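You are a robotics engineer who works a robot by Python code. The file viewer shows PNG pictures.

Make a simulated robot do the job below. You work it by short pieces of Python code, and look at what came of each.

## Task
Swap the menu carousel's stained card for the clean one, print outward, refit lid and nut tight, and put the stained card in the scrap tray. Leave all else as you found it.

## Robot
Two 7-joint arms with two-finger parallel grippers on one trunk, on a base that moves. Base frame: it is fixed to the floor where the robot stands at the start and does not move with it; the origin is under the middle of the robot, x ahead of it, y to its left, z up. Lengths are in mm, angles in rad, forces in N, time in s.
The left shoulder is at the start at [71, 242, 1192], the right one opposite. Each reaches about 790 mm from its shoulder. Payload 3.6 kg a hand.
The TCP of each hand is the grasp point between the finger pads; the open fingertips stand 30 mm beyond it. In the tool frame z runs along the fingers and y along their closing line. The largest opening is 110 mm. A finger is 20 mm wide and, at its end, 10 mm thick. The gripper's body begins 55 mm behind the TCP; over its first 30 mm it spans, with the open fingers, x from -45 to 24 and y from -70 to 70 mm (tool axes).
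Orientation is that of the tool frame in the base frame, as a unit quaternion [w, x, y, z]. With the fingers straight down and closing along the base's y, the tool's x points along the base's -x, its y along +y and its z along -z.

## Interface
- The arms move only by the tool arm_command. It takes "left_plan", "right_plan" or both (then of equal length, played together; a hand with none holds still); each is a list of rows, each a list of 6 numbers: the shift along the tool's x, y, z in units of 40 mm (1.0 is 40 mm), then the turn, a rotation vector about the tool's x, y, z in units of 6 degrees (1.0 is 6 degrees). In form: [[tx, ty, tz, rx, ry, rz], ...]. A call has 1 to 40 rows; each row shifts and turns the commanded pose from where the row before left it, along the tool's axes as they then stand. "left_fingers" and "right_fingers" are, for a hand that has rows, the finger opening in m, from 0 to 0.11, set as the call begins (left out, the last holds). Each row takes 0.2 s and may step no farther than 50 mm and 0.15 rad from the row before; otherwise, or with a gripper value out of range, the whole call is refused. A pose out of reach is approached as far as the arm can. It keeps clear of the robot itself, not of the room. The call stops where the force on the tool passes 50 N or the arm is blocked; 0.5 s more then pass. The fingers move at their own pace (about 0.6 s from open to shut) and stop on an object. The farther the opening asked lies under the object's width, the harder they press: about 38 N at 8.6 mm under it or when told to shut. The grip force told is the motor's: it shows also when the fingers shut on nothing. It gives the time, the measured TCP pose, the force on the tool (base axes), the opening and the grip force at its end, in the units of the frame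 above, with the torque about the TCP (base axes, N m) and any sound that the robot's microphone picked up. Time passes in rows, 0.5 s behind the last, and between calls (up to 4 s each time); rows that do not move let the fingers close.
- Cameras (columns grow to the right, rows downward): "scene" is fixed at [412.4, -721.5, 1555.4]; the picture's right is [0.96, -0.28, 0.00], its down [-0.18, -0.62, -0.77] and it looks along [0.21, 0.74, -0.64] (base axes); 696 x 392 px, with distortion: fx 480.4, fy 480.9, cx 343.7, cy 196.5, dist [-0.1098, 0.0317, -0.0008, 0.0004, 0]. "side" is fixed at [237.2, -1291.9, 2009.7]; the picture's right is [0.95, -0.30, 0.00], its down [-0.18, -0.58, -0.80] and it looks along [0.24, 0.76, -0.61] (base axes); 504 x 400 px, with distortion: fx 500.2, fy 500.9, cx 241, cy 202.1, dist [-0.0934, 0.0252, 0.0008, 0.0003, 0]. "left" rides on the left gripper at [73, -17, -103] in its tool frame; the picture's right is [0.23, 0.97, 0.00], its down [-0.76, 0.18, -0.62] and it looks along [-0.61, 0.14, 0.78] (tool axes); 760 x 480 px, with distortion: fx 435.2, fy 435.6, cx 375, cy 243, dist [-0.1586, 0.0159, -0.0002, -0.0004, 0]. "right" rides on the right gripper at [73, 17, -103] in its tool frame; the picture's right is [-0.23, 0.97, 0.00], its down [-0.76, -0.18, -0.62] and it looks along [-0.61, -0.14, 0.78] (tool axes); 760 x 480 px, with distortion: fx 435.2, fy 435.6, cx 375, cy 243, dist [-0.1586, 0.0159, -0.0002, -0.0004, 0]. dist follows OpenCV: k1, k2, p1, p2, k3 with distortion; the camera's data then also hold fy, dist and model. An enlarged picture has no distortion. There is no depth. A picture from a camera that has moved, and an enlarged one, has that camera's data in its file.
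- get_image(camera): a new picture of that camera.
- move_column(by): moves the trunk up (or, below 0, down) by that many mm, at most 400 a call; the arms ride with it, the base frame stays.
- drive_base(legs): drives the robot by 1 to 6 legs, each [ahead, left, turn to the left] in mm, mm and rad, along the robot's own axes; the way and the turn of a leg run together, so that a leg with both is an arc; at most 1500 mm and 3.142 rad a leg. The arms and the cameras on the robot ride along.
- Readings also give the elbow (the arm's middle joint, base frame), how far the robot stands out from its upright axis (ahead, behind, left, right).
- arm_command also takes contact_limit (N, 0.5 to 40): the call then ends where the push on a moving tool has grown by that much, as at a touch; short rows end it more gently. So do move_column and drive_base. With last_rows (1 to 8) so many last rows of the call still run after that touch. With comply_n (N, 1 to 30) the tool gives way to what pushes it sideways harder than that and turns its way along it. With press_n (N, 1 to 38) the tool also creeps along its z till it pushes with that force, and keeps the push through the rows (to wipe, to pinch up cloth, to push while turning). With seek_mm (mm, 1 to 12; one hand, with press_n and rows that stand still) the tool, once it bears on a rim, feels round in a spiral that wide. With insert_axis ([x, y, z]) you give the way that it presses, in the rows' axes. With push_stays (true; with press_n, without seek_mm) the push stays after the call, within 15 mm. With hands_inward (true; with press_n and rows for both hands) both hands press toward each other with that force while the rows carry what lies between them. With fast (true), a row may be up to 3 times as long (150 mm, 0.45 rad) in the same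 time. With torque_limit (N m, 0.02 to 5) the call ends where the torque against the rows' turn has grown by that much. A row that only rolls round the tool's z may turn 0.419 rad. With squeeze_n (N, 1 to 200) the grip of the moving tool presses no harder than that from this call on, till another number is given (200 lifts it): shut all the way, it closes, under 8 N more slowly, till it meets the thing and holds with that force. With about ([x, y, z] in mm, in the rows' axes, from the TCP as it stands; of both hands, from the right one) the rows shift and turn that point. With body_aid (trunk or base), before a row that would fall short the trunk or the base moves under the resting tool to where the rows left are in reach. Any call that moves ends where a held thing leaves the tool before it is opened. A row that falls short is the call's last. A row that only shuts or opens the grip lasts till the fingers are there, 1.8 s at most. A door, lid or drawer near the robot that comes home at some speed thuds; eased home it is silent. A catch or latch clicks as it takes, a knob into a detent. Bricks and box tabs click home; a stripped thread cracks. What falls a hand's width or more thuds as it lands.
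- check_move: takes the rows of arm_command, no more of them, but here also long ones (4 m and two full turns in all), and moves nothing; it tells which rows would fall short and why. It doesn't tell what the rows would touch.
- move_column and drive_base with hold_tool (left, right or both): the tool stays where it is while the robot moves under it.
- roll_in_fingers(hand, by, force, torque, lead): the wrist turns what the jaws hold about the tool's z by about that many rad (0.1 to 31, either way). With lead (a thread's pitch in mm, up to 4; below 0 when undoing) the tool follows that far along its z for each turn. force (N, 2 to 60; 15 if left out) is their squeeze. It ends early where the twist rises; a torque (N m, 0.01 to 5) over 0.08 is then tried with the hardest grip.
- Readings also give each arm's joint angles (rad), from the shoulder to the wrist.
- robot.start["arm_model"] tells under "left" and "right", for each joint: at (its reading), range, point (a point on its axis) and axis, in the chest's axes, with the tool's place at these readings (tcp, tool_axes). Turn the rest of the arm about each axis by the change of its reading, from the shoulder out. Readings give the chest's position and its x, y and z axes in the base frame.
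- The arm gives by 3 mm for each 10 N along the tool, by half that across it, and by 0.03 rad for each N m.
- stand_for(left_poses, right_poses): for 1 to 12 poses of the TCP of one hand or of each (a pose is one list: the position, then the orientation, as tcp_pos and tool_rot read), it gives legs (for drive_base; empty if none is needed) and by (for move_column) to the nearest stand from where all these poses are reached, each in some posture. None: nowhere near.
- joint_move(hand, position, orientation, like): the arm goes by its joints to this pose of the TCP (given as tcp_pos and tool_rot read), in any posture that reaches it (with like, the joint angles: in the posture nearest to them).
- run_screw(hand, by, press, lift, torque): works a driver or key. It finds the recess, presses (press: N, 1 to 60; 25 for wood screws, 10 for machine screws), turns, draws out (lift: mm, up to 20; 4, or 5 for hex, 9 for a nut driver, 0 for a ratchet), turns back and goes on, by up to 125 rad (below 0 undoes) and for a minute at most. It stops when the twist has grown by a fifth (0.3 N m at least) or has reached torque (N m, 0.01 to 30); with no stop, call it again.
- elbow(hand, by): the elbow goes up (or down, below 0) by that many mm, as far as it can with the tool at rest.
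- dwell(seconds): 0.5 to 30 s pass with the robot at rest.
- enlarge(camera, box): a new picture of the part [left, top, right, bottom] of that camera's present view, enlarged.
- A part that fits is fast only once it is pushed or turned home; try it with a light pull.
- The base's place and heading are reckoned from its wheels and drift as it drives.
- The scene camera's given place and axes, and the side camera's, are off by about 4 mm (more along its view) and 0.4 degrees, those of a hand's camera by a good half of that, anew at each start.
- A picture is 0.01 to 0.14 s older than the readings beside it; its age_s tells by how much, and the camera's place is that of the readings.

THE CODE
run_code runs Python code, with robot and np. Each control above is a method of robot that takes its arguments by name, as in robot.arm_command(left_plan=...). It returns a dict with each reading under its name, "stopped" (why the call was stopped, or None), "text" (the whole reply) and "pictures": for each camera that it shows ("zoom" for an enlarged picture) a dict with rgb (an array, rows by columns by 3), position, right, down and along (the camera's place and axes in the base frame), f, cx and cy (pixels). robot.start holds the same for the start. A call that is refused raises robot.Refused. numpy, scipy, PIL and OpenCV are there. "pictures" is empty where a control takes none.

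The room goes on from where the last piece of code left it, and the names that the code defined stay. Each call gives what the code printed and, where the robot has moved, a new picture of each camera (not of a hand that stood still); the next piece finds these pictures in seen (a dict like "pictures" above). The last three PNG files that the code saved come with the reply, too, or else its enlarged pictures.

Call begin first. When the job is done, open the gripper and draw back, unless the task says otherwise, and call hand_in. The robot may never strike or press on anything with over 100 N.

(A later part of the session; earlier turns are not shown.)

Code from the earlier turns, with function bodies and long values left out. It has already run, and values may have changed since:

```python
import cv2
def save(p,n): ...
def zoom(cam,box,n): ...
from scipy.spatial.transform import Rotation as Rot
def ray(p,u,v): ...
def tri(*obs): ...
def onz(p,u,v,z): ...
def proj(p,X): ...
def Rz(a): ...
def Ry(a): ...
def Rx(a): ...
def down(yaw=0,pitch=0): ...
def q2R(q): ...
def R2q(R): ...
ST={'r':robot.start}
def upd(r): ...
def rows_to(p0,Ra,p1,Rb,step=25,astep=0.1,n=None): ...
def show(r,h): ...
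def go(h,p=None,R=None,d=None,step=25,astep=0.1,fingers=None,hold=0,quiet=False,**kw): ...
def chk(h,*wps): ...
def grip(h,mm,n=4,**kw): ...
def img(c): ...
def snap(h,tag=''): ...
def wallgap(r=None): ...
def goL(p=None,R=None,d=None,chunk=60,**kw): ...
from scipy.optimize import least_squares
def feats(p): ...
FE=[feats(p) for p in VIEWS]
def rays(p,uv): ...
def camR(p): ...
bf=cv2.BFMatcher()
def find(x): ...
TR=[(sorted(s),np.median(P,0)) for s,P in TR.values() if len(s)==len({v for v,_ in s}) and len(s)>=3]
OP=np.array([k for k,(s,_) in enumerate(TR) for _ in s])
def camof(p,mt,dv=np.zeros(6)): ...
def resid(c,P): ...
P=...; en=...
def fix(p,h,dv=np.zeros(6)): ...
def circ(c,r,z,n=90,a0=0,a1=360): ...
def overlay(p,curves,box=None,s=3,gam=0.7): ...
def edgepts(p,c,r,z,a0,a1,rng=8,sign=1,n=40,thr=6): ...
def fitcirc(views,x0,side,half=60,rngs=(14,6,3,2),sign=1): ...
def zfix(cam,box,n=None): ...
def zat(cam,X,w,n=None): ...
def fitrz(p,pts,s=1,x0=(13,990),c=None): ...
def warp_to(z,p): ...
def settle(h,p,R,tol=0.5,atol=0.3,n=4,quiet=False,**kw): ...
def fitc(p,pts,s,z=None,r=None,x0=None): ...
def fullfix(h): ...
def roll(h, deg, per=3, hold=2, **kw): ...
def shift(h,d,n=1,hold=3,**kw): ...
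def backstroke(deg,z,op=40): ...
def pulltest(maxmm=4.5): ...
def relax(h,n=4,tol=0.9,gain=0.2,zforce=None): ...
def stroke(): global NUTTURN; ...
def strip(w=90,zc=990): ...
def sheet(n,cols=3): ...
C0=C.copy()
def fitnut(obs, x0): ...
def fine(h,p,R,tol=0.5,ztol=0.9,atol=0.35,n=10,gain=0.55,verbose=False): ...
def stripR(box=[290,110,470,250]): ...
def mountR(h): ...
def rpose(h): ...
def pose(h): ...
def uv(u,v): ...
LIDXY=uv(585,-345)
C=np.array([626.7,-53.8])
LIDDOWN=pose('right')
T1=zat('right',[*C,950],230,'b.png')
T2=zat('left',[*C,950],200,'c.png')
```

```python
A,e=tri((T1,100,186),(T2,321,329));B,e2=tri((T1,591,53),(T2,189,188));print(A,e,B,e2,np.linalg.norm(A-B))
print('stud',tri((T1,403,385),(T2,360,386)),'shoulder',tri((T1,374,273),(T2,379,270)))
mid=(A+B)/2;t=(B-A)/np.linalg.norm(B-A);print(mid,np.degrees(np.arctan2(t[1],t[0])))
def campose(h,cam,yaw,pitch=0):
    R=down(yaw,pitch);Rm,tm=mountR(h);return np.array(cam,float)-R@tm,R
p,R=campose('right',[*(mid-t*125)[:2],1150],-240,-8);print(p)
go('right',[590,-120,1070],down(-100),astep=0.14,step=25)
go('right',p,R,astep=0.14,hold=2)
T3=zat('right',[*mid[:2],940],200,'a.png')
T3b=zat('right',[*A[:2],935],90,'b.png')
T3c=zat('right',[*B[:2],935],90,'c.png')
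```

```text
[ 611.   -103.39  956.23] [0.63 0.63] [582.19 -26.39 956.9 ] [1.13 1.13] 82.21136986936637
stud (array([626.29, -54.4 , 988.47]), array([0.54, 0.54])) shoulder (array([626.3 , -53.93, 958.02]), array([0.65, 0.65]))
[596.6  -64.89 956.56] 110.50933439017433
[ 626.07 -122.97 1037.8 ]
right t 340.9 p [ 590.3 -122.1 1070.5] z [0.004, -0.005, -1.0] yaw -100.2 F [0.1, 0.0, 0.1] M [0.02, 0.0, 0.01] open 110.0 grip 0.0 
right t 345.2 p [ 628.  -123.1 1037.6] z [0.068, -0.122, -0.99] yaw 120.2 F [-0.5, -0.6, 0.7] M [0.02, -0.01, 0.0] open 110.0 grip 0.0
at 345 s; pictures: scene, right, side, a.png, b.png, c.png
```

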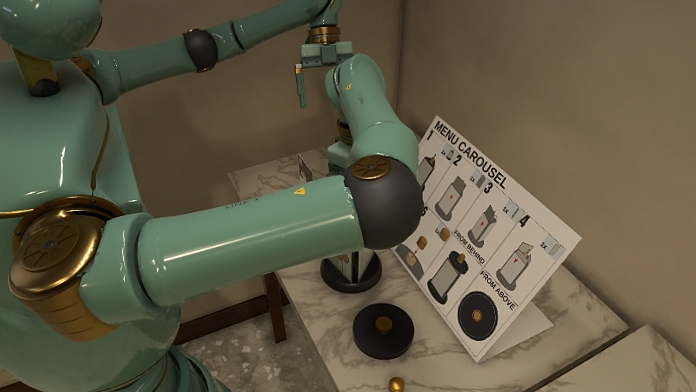

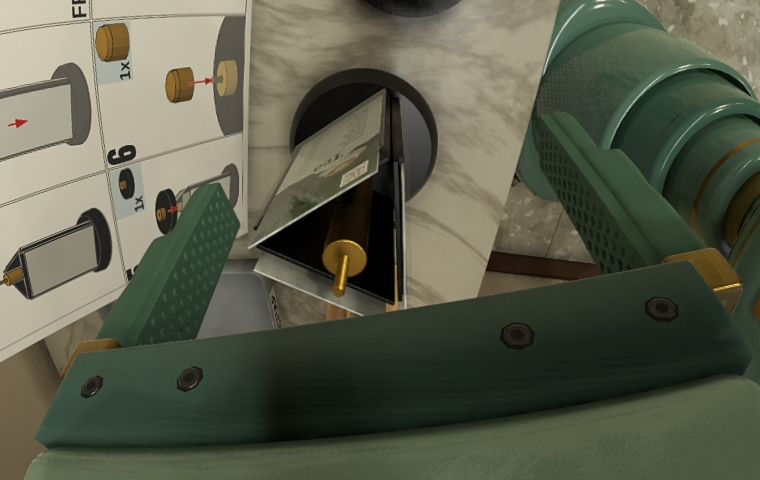

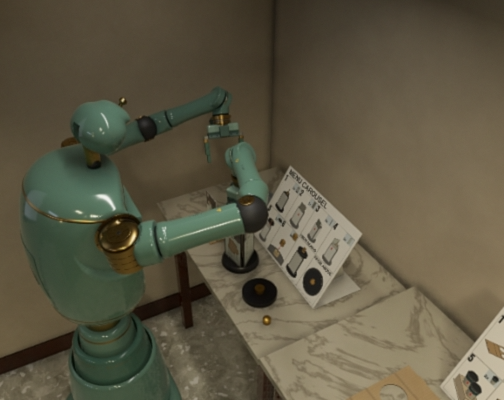

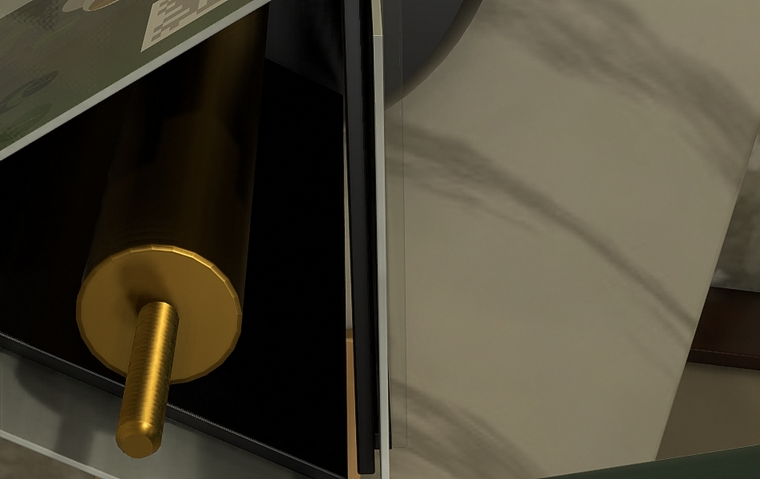

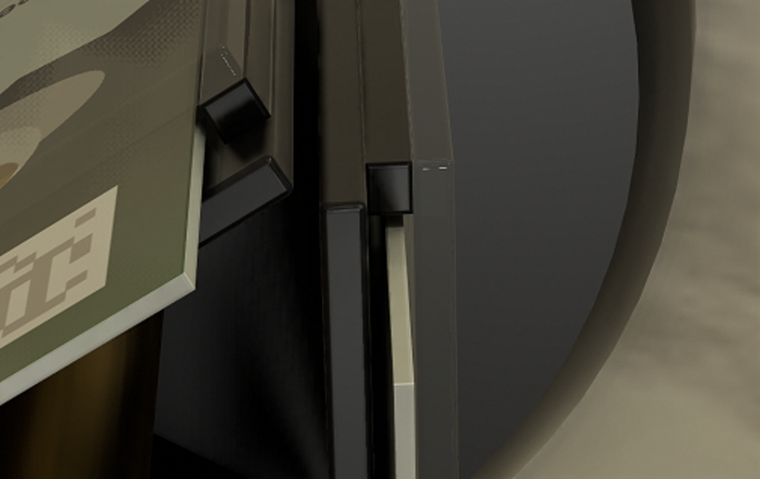

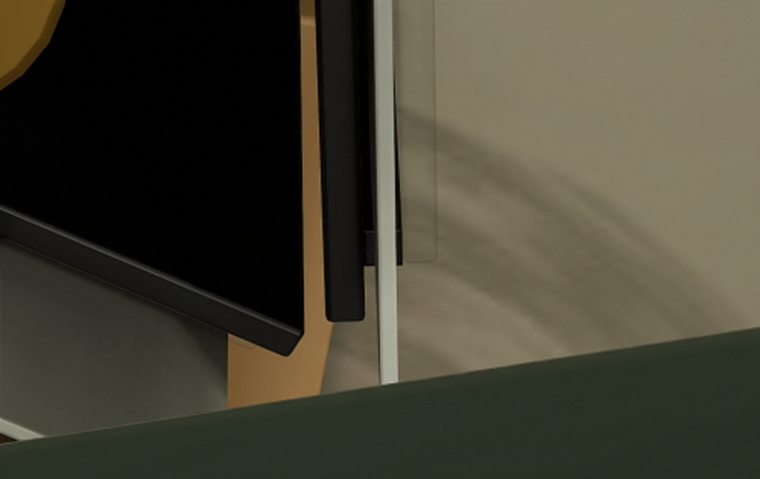

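```python
A3,e=tri((T1,100,186),(T2,321,329),(T3b,404,384));print(A3,e)
go('right',[660,-270,1060],down(-245,18),step=20,hold=1)
YC=20.5
RL=down(YC-90)
goL([630,100,1080],down(-80,10),fingers=16,chunk=100)
goL([*mid[:2],1040],RL,chunk=100,hold=1)
goL([*mid[:2],1000],RL,step=8,hold=2)
print(pose('left')[0])
p,R=pose('left')
tips=np.array([p+R@np.array([x,y,29]) for y in (-8,8) for x in np.linspace(-10,10,11)])
edge=A+np.linspace(0,1,40)[:,None]*(B-A)
q=zat('left',[*mid[:2],960],260);save(overlay(q,[tips,edge],s=1.3),'a.png')
q=zat('right',[*mid[:2],960],160);save(overlay(q,[tips,edge],s=1.3),'b.png')
```

```text
[ 610.61 -103.36  956.45] [0.83 0.57 0.58]
right t 347.5 p [ 661.  -270.6 1060.3] z [-0.129, 0.283, -0.95] yaw 115.2 F [-0.3, 0.1, 0.7] M [-0.01, 0.02, 0.0] open 110.0 grip 0.2 
left t 349.5 p [ 631.5   99.4 1081.9] z [0.031, -0.17, -0.985] yaw -80.2 F [0.0, -0.3, -0.1] M [0.01, -0.02, 0.0] open 16.4 grip 0.1 
   wallgap 121
left t 352.2 p [ 597.   -63.4 1039.6] z [-0.002, 0.008, -1.0] yaw -69.5 F [-0.3, -0.4, 0.5] M [0.03, -0.02, 0.02] open 16.4 grip 0.1 
   wallgap 239
left t 353.8 p [ 597.   -66.2 1002.8] z [0.001, -0.006, -1.0] yaw -69.5 F [-0.3, 0.2, 0.2] M [-0.01, 0.01, 0.01] open 16.4 grip 0.1 
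   wallgap 242
[ 596.15  -66.31 1002.57]
at 354 s; pictures: scene, right, left, side, a.png, b.png
```

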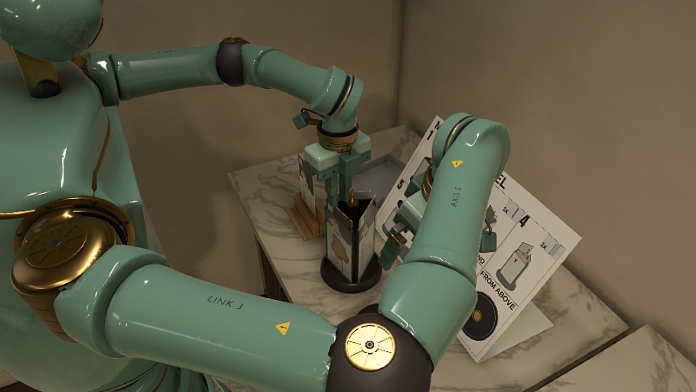

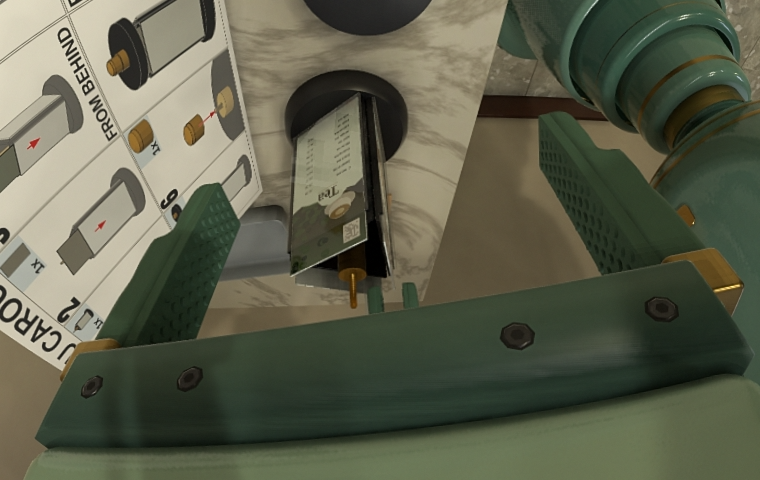

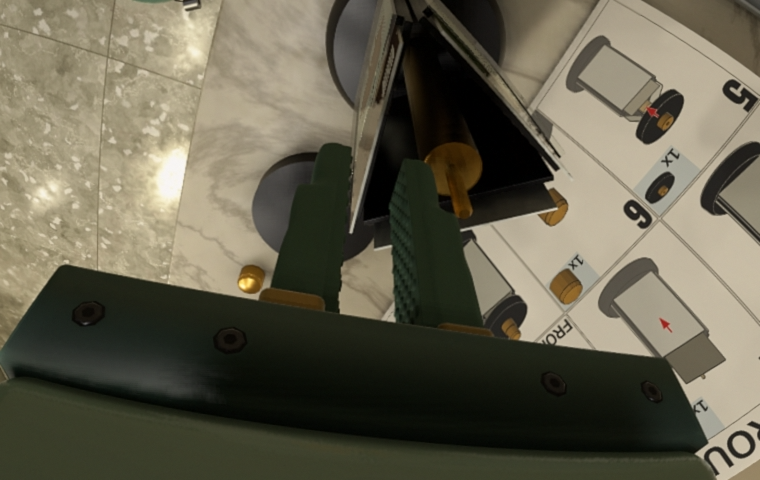

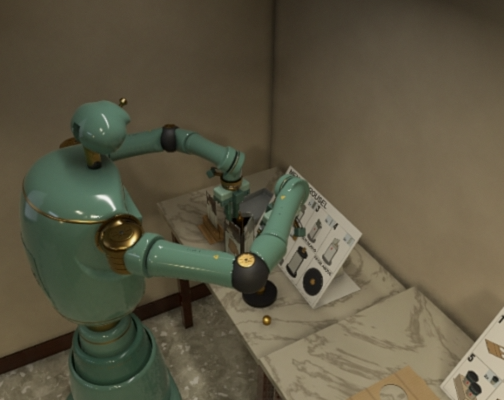

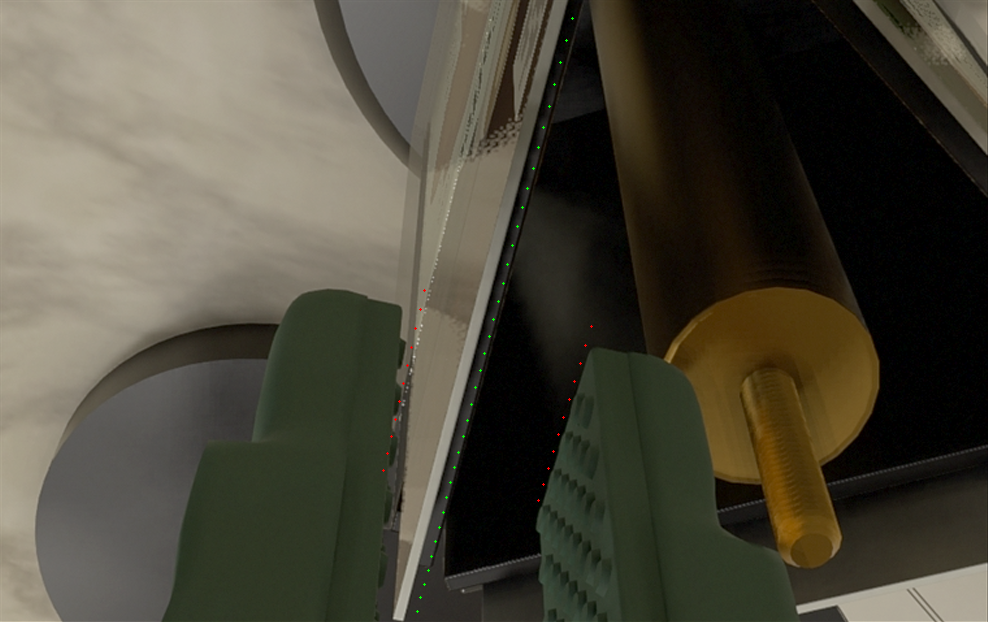

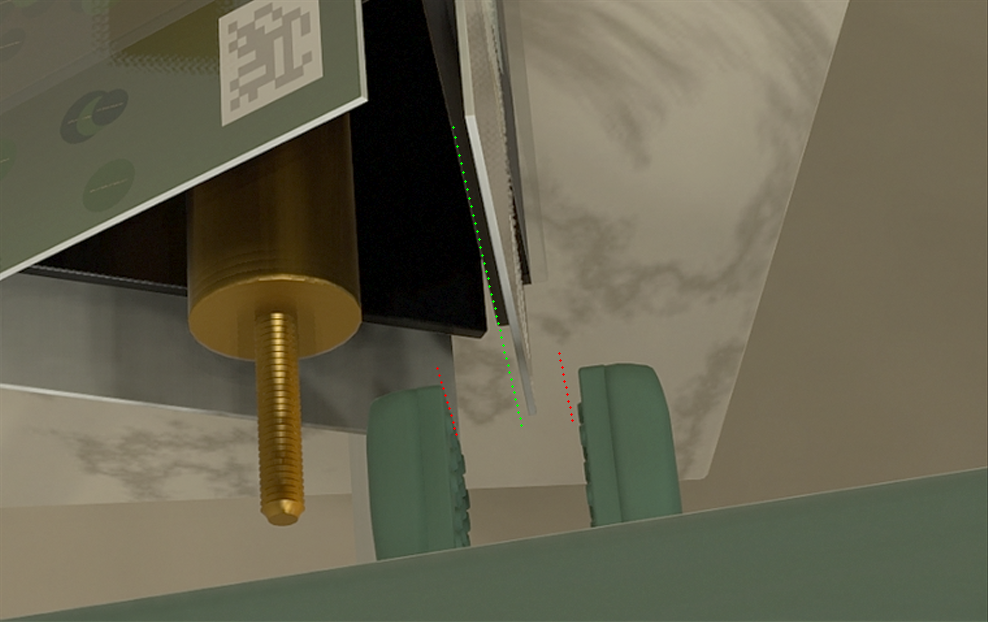

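```python
nC=np.array([np.cos(np.radians(YC)),np.sin(np.radians(YC)),0]) # inward
tgt=np.array([*mid[:2],970])-nC*1.3
r=go('left',tgt,RL,step=4,hold=2,contact_limit=3);print(pose('left')[0])
ims=[]
def stripX(cam,X,w):
    q=zat(cam,X,w);ims.append(cv2.resize(q['rgb'],(456,288)));return q
stripX('right',[*mid[:2],950],130)
if not r['stopped']:
    grip('left',8,2);grip('left',0,6,squeeze_n=18);OUTPOSE=pose('left');print(OUTPOSE[0])
    stripX('right',[*mid[:2],950],130)
    r=shift('left',[0,0,5],n=2)
    stripX('right',[*mid[:2],950],130)
sheet('a.png')
```

```text
left t 356.2 p [595.3 -64.6 970.7] z [0.001, -0.006, -1.0] yaw -69.5 F [0.3, 0.2, -0.2] M [0.01, 0.0, 0.0] open 16.4 grip 0.1 
[595.44 -65.09 970.64]
left t 357.0 p [596.2 -67.1 968.8] z [0.001, -0.006, -1.0] yaw -69.5 F [0.1, -0.7, 1.1] M [-0.04, -0.03, 0.0] open 8.4 grip 0.0 
left t 358.6 p [596.  -66.6 969.1] z [0.004, -0.005, -1.0] yaw -69.6 F [1.4, -0.5, 1.6] M [-0.01, -0.07, -0.06] open 0.0 grip 37.9 
[595.77 -65.91 970.02]
left t 359.7 p [596.1 -65.7 974.7] z [0.004, -0.005, -1.0] yaw -69.6 F [2.5, 0.8, -0.4] M [0.03, -0.1, -0.02] open 0.0 grip 38.1 
     meanF [2.29, 1.09, -0.77]
at 360 s; pictures: scene, left, side, a.png
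```

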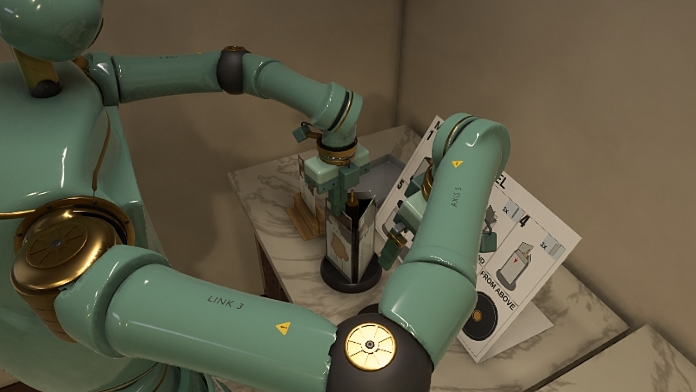

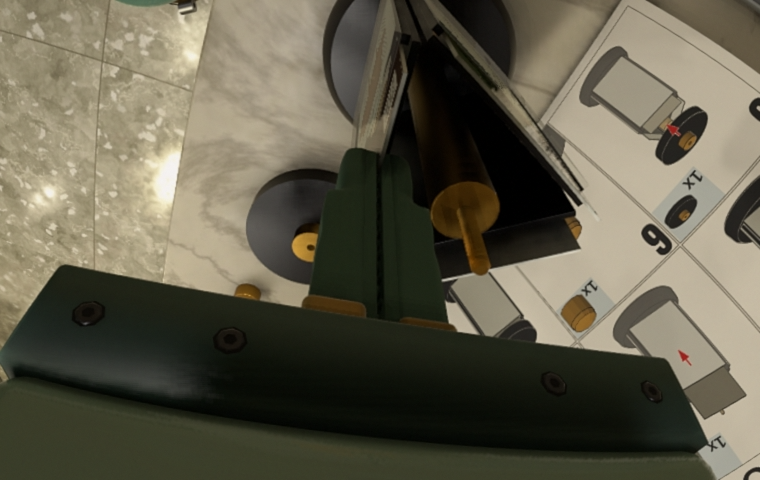

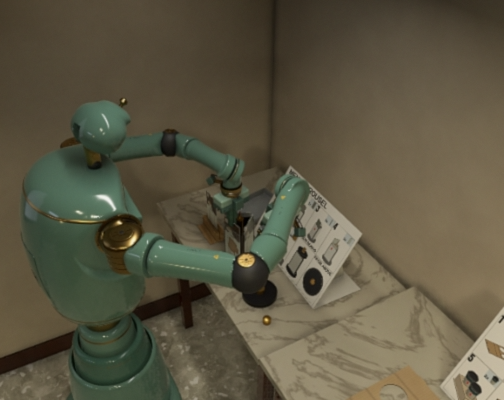

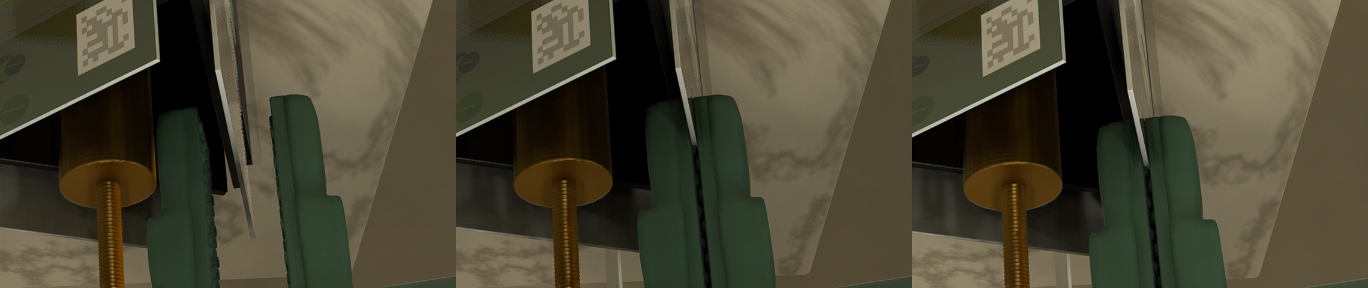

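```python
r=shift('left',nC*0.8)
tot=5
for dz in (10,20,30,30,30,25,25):
    F=np.array(r['left_mean force']);cor=np.clip(F*0.25,-0.6,0.6)*(np.hypot(F[0],F[1])>0.8);cor[2]=0
    r=shift('left',np.array([0,0,dz])+cor,n=int(np.ceil(dz/5)),contact_limit=5);tot+=dz
    if r['stopped'] or r['left_mean force'][2]<-2.5:break
print(tot,wallgap())
q=zat('right',[*mid[:2],935],160,'a.png')
```

```text
left t 360.6 p [596.3 -67.1 976.1] z [0.001, -0.006, -1.0] yaw -69.5 F [-0.1, -0.2, 0.2] M [-0.02, 0.02, 0.01] open 0.0 grip 38.1 
     meanF [0.18, 0.21, -0.28]
left t 361.8 p [596.4 -64.2 985.3] z [0.001, -0.006, -1.0] yaw -69.5 F [-0.1, -0.4, -0.9] M [-0.01, -0.04, 0.03] open 0.0 grip 37.9 
     meanF [-0.22, 0.02, -0.1]
left t 363.4 p [ 597.3  -63.8 1003.5] z [0.001, -0.006, -1.0] yaw -69.5 F [-0.1, -1.5, 0.9] M [-0.03, -0.01, 0.01] open 0.0 grip 37.5 
     meanF [-0.07, -0.24, 0.08]
left t 365.4 p [ 597.5  -64.8 1035.7] z [0.001, -0.006, -1.0] yaw -69.5 F [-0.7, 0.4, -0.1] M [0.02, 0.01, 0.02] open 0.0 grip 37.7 
     meanF [0.07, -0.13, 0.13]
left t 367.4 p [ 596.7  -64.6 1066. ] z [0.001, -0.006, -1.0] yaw -69.5 F [-0.3, 0.3, 0.3] M [-0.01, 0.01, -0.04] open 0.0 grip 38.0 
     meanF [0.05, 0.47, -0.25]
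left t 369.4 p [ 596.  -65. 1095.] z [0.001, -0.006, -1.0] yaw -69.5 F [0.0, -0.7, -0.5] M [-0.02, 0.03, 0.0] open 0.0 grip 38.0 
     meanF [0.1, 0.3, 0.36]
left t 371.2 p [ 596.5  -65.6 1120.4] z [0.001, -0.006, -1.0] yaw -69.5 F [0.5, -0.2, -0.2] M [-0.02, 0.02, 0.01] open 0.0 grip 38.3 
     meanF [0.12, 0.18, -0.48]
left t 373.0 p [ 597.6  -66.3 1144.4] z [0.001, -0.006, -1.0] yaw -69.5 F [0.0, 0.7, 0.6] M [-0.01, 0.01, 0.02] open 0.0 grip 37.6 
     meanF [-0.03, -0.04, 0.1]
175 253.5692
at 373 s; pictures: scene, left, side, a.png
```

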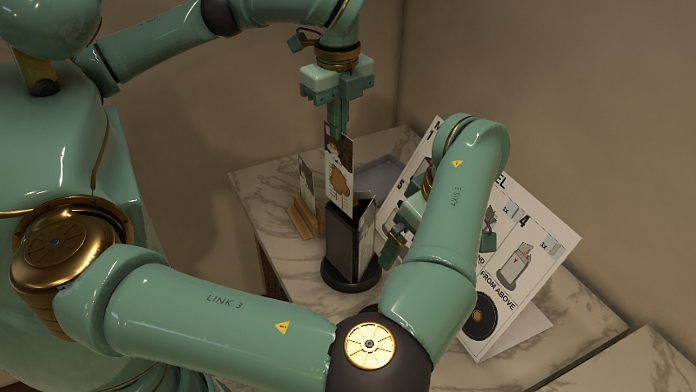

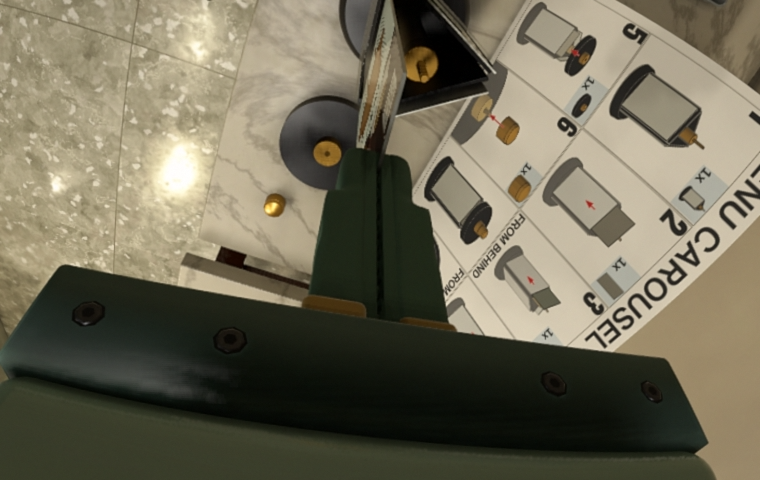

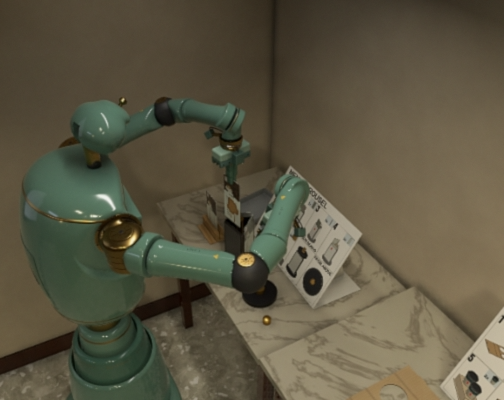

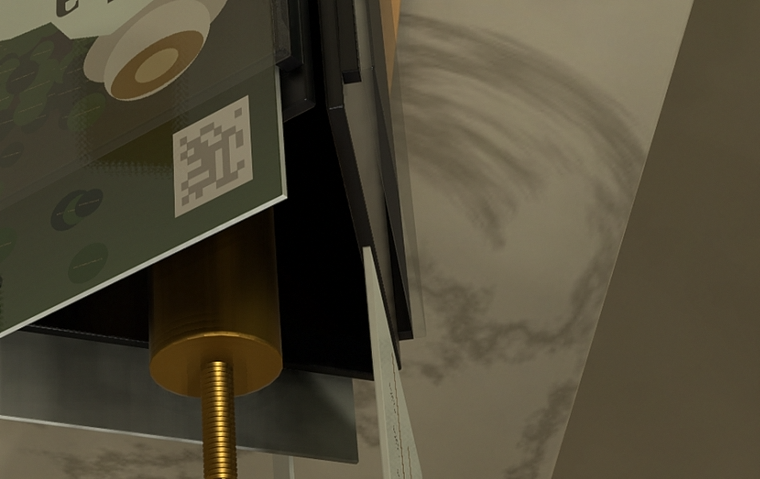

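```python
go('left',d=[0,0,60],step=12)
goL([660,120,1215],down(-75),chunk=100,step=18)
goL([700,270,1215],down(-85),chunk=80,step=18)
CA=np.array([582.07,84.78,936.6]);CB=np.array([566.98,165.23,936.8]);cm=(CA+CB)/2
YS=np.degrees(np.arctan2(CB[1]-CA[1],CB[0]-CA[0]));print(cm,YS)
RS=down(YS)
chk('right',([600,-100,1100],RS),([*cm[:2],1050],RS),([*cm[:2],950],RS),([*cm[:2],1000],RS),([*cm[:2],1160],RS),([*mid[:2],1160],down(110.5)),([*mid[:2],970],down(110.5)))
print(ST['r']['right_joint angles'])
```

```text
left t 374.5 p [ 596.   -65.  1205.1] z [0.001, -0.006, -1.0] yaw -69.5 F [-1.0, 0.4, -0.6] M [0.02, 0.03, 0.02] open 0.0 grip 37.6 
left t 377.7 p [ 663.   120.  1217.8] z [-0.002, -0.009, -1.0] yaw -75.2 F [-0.7, -0.2, 0.3] M [-0.05, -0.02, 0.01] open 0.0 grip 38.1 
   wallgap 185
left t 380.9 p [ 694.6  269.9 1216.8] z [0.01, -0.001, -1.0] yaw -85.2 F [0.0, 0.3, -0.5] M [0.0, 0.0, -0.02] open 0.0 grip 38.2 
   wallgap 222
[574.53 125.   936.7 ] 100.62352524707258
right hand would fall short: row 8, 9, 10, 11, 12, 13, 14 (row 8: joint 2 at its end (1 is at the shoulder); short by 5.0 mm and 0.0 rad; another posture of the arm reaches the last pose; with body_aid the robot looks for a place from which the rows are in reach)
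[1.78, 0.92, -1.518, 1.66, -1.824, 1.838, 1.496]
at 381 s; pictures: scene, left, side
```

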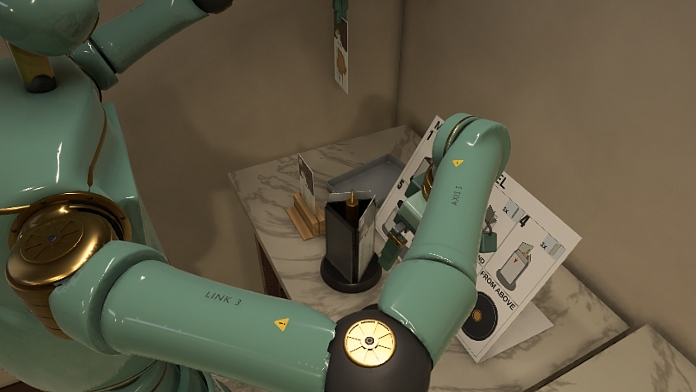

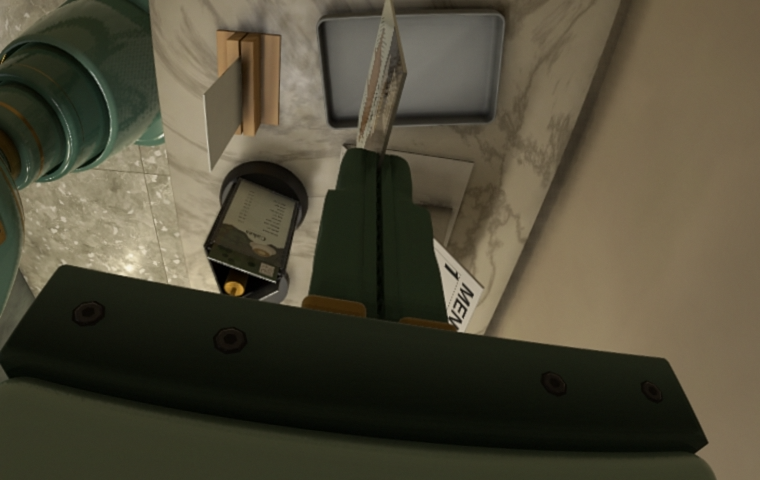

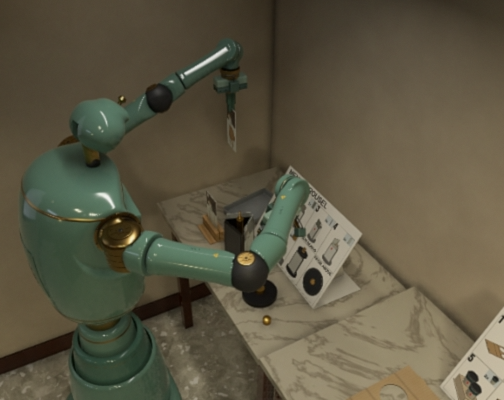

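```python
go('right',[655,-270,1090],down(-250,10),step=20)
goL(d=[6,-30,0])
r=upd(robot.drive_base(legs=[[0,80,0]]));print(r['text']);print(wallgap())
chk('right',([600,-100,1100],RS),([*cm[:2],1050],RS),([*cm[:2],950],RS),([*cm[:2],1000],RS),([*cm[:2],1160],RS),([*mid[:2],1160],down(110.5)),([*mid[:2],970],down(110.5)))
```

```text
right t 381.7 p [ 655.6 -267.6 1089. ] z [-0.064, 0.162, -0.985] yaw 109.8 F [-0.8, -0.1, 0.2] M [-0.02, -0.03, -0.02] open 110.0 grip 0.1 
left t 382.7 p [ 703.1  241.6 1213.9] z [0.008, 0.003, -1.0] yaw -85.1 F [0.2, -0.4, -0.5] M [0.0, 0.05, 0.0] open 0.0 grip 37.9 
   wallgap 244
time_s: 384.1
left_tcp_pos: [688.2, 321.2, 1214.7]
left_tool_rot: [0.003, 0.676, 0.736, 0.005]
left_ft_force: [-0.2, 0.2, -0.6]
left_moment: [0.01, -0.02, -0.02]
left_opening: 0.0
left_grip_force: 37.5
left_joint angles: [2.046, 0.061, -1.36, 0.096, 2.335, -2.478, -0.677]
left_elbow: [420.4, 245.8, 1310.5]
right_tcp_pos: [639.3, -189.4, 1088.2]
right_tool_rot: [-0.049, 0.816, -0.572, -0.072]
right_ft_force: [-1.0, 0.8, 0.6]
right_moment: [-0.05, 0.02, 0.0]
right_opening: 110.0
right_grip_force: 0.0
right_joint angles: [1.855, 0.883, -1.534, 1.719, -1.951, 1.944, 1.637]
right_elbow: [480.3, -447.9, 1233.7]
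trunk travel left (down, up): [-315.0, 448.0]
robot x, y, heading: [110.5, -48.4, 0.187]
stands out: [694.0, 309.0, 355.0, 531.0]
chest position: [160.1, -39.1, 1202.6]
chest axes: [[0.973, 0.1875, -0.1348], [-0.1893, 0.9819, -0.0007], [0.1323, 0.0262, 0.9909]]
stops so far: 1
177.92079999999999
every row is in reach
at 384 s; pictures: scene, right, left, side
```

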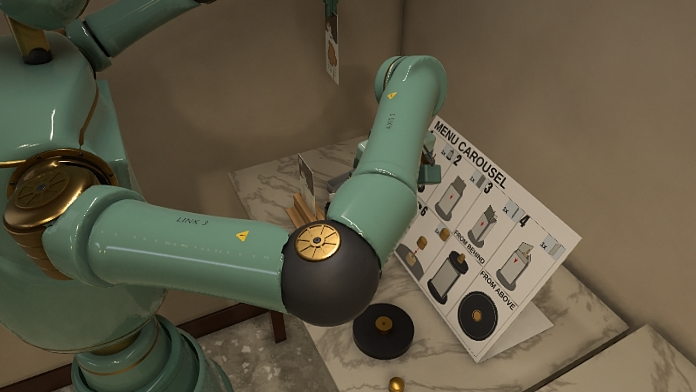

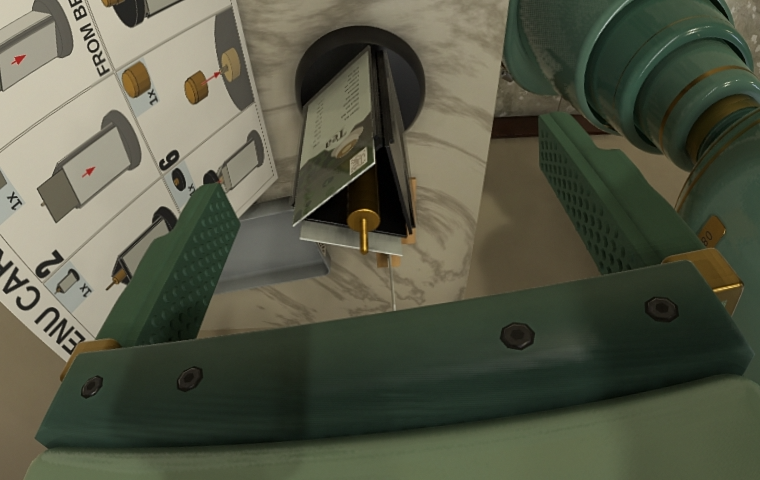

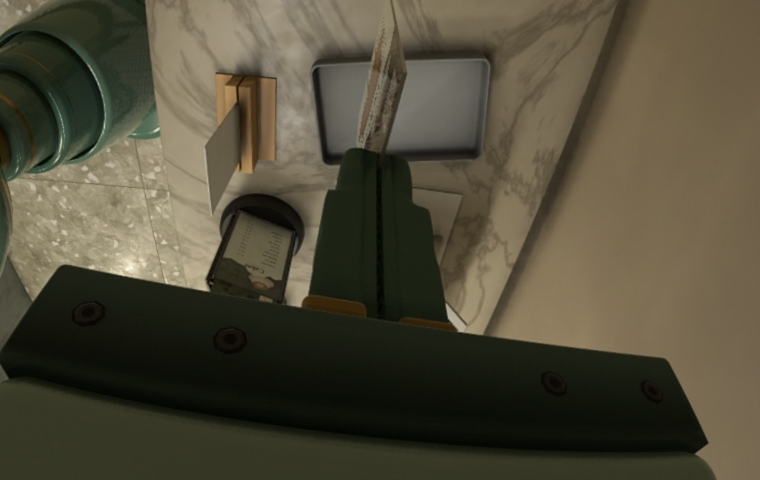

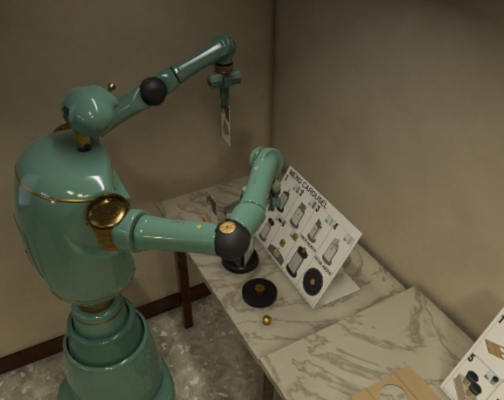

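```python
keep=[k for k in range(len(TR)) if np.linalg.norm(P[k,:2]-C0)>75 and np.median(en[OP==k])<0.5]
MD=np.array([FE[v][1][a] for k in keep for v,a in TR[k][0]]);MP=np.array([P[k] for k in keep for _ in TR[k][0]]);MK=np.array([k for k in keep for _ in TR[k][0]])
def reloc(p,verbose=True):
    # p: mount-fixed full picture. Gives the camera's pose in the map's frame.
    uvv,d=feats(p);ms=bf.knnMatch(d,MD,k=4);a=[];b=[]
    for m in ms:
        o=[x for x in m[1:] if MK[x.trainIdx]!=MK[m[0].trainIdx]]
        if not o or m[0].distance<0.8*o[0].distance:a.append(m[0].queryIdx);b.append(m[0].trainIdx)
    X=MP[b];U=uvv[a];ok=np.linalg.norm(proj(p,X)-U,axis=1)<14;X=X[ok];xy=rays(p,U[ok])[:,:2]
    Rc=camR(p)
    def f(x):
        q=(X-p['position']-x[:3])@(Rot.from_rotvec(x[3:]/1000).as_matrix()@Rc);return np.r_[((q[:,:2]/q[:,2:]-xy)*435).ravel(),x*np.array([.03,.03,.3,.1,.1,.03])]
    s=least_squares(f,np.zeros(6),loss='soft_l1',f_scale=1);s=least_squares(f,s.x,loss='cauchy',f_scale=0.4)
    if verbose:print('reloc',len(X),'inl',(np.linalg.norm(s.fun[:-6].reshape(-1,2),axis=1)<1).sum(),s.x)
    return s.x
RL_=[]
def look(h):
    f=fullfix(h);x=reloc(f);RL_.append((f['position'],x));return f,x
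look('right');look('left')
p,R=campose('right',[*(mid-t*110)[:2],1150],-240,-8)
go('right',p,R,hold=2);f4,x4=look('right')
U1=zat('right',[*A[:2],932],90);U1b=zat('right',[*B[:2],932],90)
save(np.hstack([U1['rgb'],U1b['rgb']]),'a.png')
go('right',[570,-90,1070],down(-100),astep=0.14)
go('right',[545,-85,1040],down(18),astep=0.14,hold=2);f5,x5=look('right')
U2=zat('right',[*A[:2],932],90,'b.png');U2b=zat('right',[*B[:2],932],90,'c.png')
```

```text
reloc 87 inl 68 [ 0.53 -1.75  1.54  1.59 -0.81 -0.87]
reloc 34 inl 24 [-2.45 -3.58 -1.26  2.13 -7.   -1.4 ]
right t 385.7 p [ 623.2 -111.2 1039.6] z [0.066, -0.121, -0.99] yaw 119.8 F [-1.2, -0.3, -0.2] M [0.01, 0.01, -0.02] open 110.0 grip 0.1 
reloc 75 inl 60 [ 1.29 -2.88  0.35  1.73 -0.12  0.1 ]
right t 389.9 p [ 568.5  -91.1 1069.1] z [0.002, 0.001, -1.0] yaw -99.8 F [0.3, 0.0, 0.8] M [0.01, -0.02, -0.02] open 110.0 grip 0.1 
right t 393.3 p [ 544.5  -84.5 1036.5] z [-0.004, -0.001, -1.0] yaw 18.3 F [-0.6, -0.2, 0.3] M [-0.01, -0.02, -0.01] open 110.0 grip 0.0 
reloc 154 inl 135 [-0.61  0.25  0.33 -1.28 -1.11  2.66]
at 393 s; pictures: scene, right, side, a.png, b.png, c.png
```

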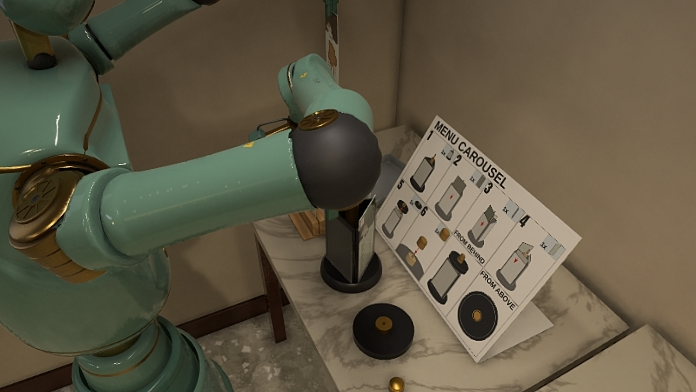

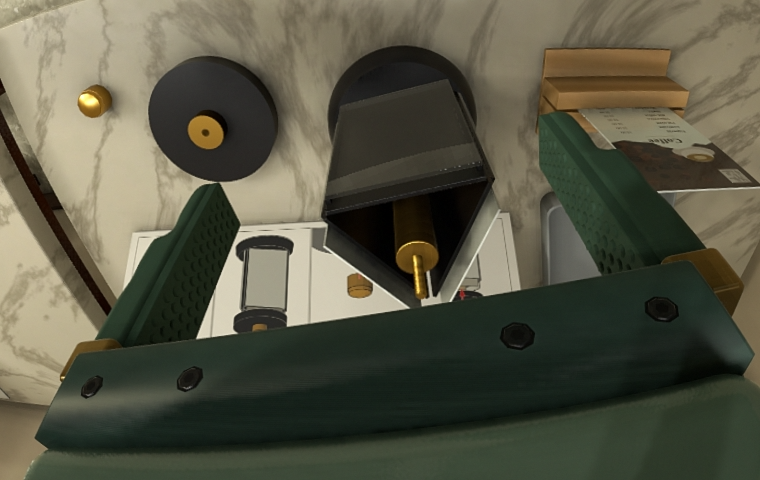

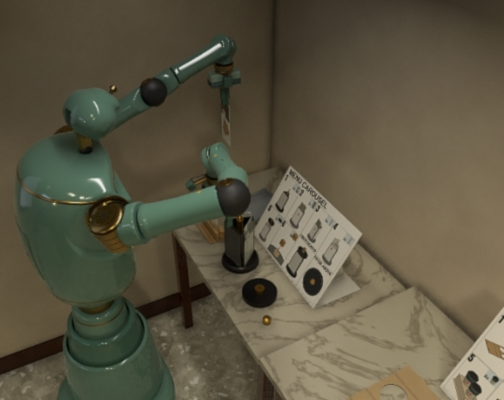

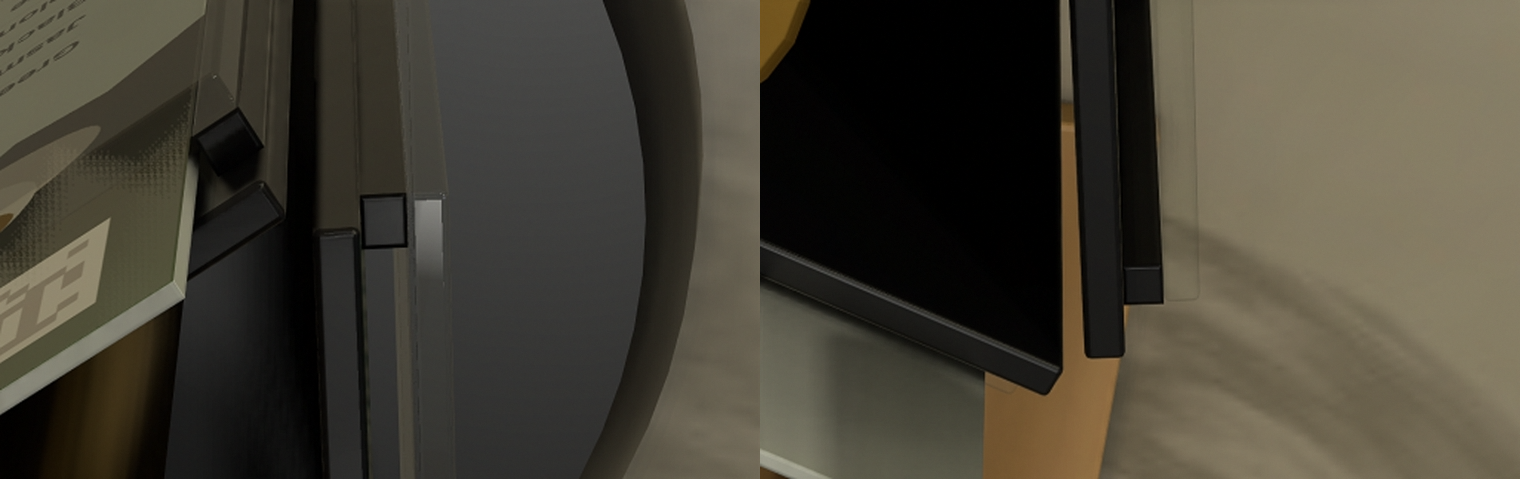

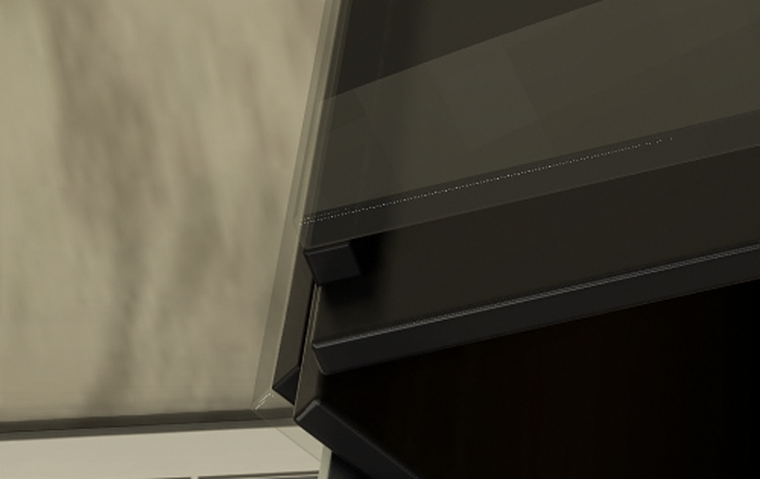

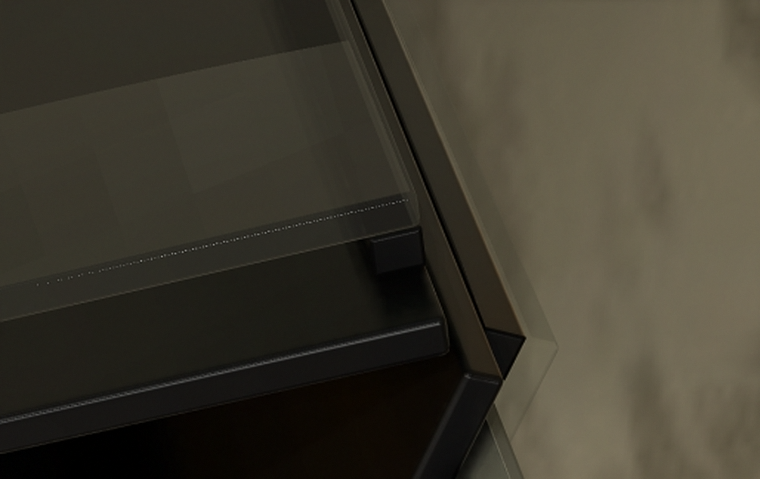

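```python
def adj(p,x):
    q=dict(p);dR=Rot.from_rotvec(x[3:]/1000).as_matrix()
    q.update(position=p['position']+x[:3],right=dR@p['right'],down=dR@p['down'],along=dR@p['along']);return q
for name,(xa,xb) in {'raw':(np.zeros(6),np.zeros(6)),'map':(x4,x5)}.items():
    a,ab,b,bb=adj(U1,xa),adj(U1b,xa),adj(U2,xb),adj(U2b,xb)
    pts={'plateA out':tri((a,359,232),(b,313,344)),'plateA in':tri((a,315,233),(b,323,375)),
     'plateB out':tri((ab,364,357),(bb,443,320)),'plateB in':tri((ab,327,357),(bb,449,354)),
     'spA back inner':tri((a,361,249),(b,360,274)),'spA pane inner':tri((a,408,247),(b,350,242)),'spA pane outer':tri((a,407,193),(b,304,250)),
     'spB back inner':tri((ab,364,268),(bb,377,274)),'spB pane inner':tri((ab,401,267),(bb,372,238)),'spB pane outer':tri((ab,403,303),(bb,421,229))}
    print(name)
    for k,(X,e) in pts.items():print('  ',k,X,e[0].round(2))
    SA=(pts['spA back inner'][0]+pts['spA pane inner'][0])/2;SB=(pts['spB back inner'][0]+pts['spB pane inner'][0])/2
    print('  slot mid',(SA+SB)/2,'width',np.linalg.norm(SA-SB),'dir',np.degrees(np.arctan2(*(SB-SA)[1::-1])),'gap',np.linalg.norm(pts['spA back inner'][0]-pts['spA pane inner'][0]))
    if name=='raw':SLraw=(SA,SB)
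SLmap=(SA,SB)
```

```text
raw
   plateA out [ 613.39 -107.09  941.18] 0.6
   plateA in [ 615.9  -106.31  941.21] 0.67
   plateB out [582.27 -23.24 941.51] 0.51
   plateB in [584.77 -22.24 941.36] 0.44
   spA back inner [ 612.14 -104.35  934.37] 0.8
   spA pane inner [ 609.43 -105.23  934.47] 0.64
   spA pane outer [ 610.56 -108.37  934.17] 0.63
   spB back inner [583.07 -26.08 934.55] 0.54
   spB pane inner [580.52 -27.   934.47] 0.58
   spB pane outer [579.41 -24.08 934.7 ] 0.5
  slot mid [596.29 -65.66 934.47] width 83.44966521412546 dir 110.33022142489556 gap 2.8497212813032387
map
   plateA out [ 614.73 -107.8   938.53] 0.35
   plateA in [ 617.28 -107.    938.55] 0.28
   plateB out [582.92 -22.65 938.82] 0.25
   plateB in [585.45 -21.62 938.66] 0.31
   spA back inner [ 613.46 -105.02  931.63] 0.14
   spA pane inner [ 610.72 -105.92  931.74] 0.3
   spA pane outer [ 611.87 -109.11  931.45] 0.31
   spB back inner [583.74 -25.54 931.76] 0.22
   spB pane inner [581.15 -26.48 931.7 ] 0.19
   spB pane outer [580.02 -23.52 931.92] 0.25
  slot mid [597.27 -65.74 931.71] width 84.81113459663355 dir 110.45687124846923 gap 2.8949589201342647
at 393 s; pictures: none, as the robot has not moved
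```

```python
go('right',[510,95,1050],down(15),step=20,hold=2);f6,x6=look('right')
V1=zat('right',cm,280,'a.png')
go('right',[570,20,1075],down(-60),step=20,astep=0.14)
go('right',[585,30,1075],down(-160),step=20,astep=0.14)
go('right',[585,60,1050],down(-250),step=20,astep=0.14,hold=2);f7,x7=look('right')
V2=zat('right',cm,230,'b.png')
print(ST['r']['right_joint angles'],ST['r']['right_elbow'])
V3=zat('left',cm,150,'c.png')
```

```text
right t 395.9 p [ 511.9   94.4 1051.9] z [0.004, 0.002, -1.0] yaw 14.6 F [0.0, 0.8, 1.2] M [-0.02, 0.01, 0.01] open 110.0 grip 0.2 
reloc 147 inl 125 [-1.32 -0.12  0.54 -1.05  0.17 -0.45]
right t 398.8 p [ 568.6   21.7 1074.1] z [0.0, 0.004, -1.0] yaw -60.3 F [-0.1, 0.8, -0.3] M [0.01, 0.0, -0.01] open 110.0 grip 0.1 
right t 401.8 p [ 585.5   31.5 1073.9] z [0.001, -0.004, -1.0] yaw -160.2 F [-0.7, -0.2, 0.1] M [-0.01, 0.01, -0.01] open 110.0 grip 0.2 
right t 404.7 p [ 585.4   60.3 1051. ] z [-0.008, 0.003, -1.0] yaw 110.4 F [-0.4, 0.1, -0.3] M [0.01, 0.01, -0.02] open 110.0 grip 0.1 
reloc 121 inl 108 [ 2.47 -2.5   0.95 -0.07 -0.48 -0.95]
[1.876, 0.126, -1.632, 1.426, -2.002, 1.887, 2.096] [531.7, -224.5, 1242.2]
at 405 s; pictures: scene, right, side, a.png, b.png, c.png
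```

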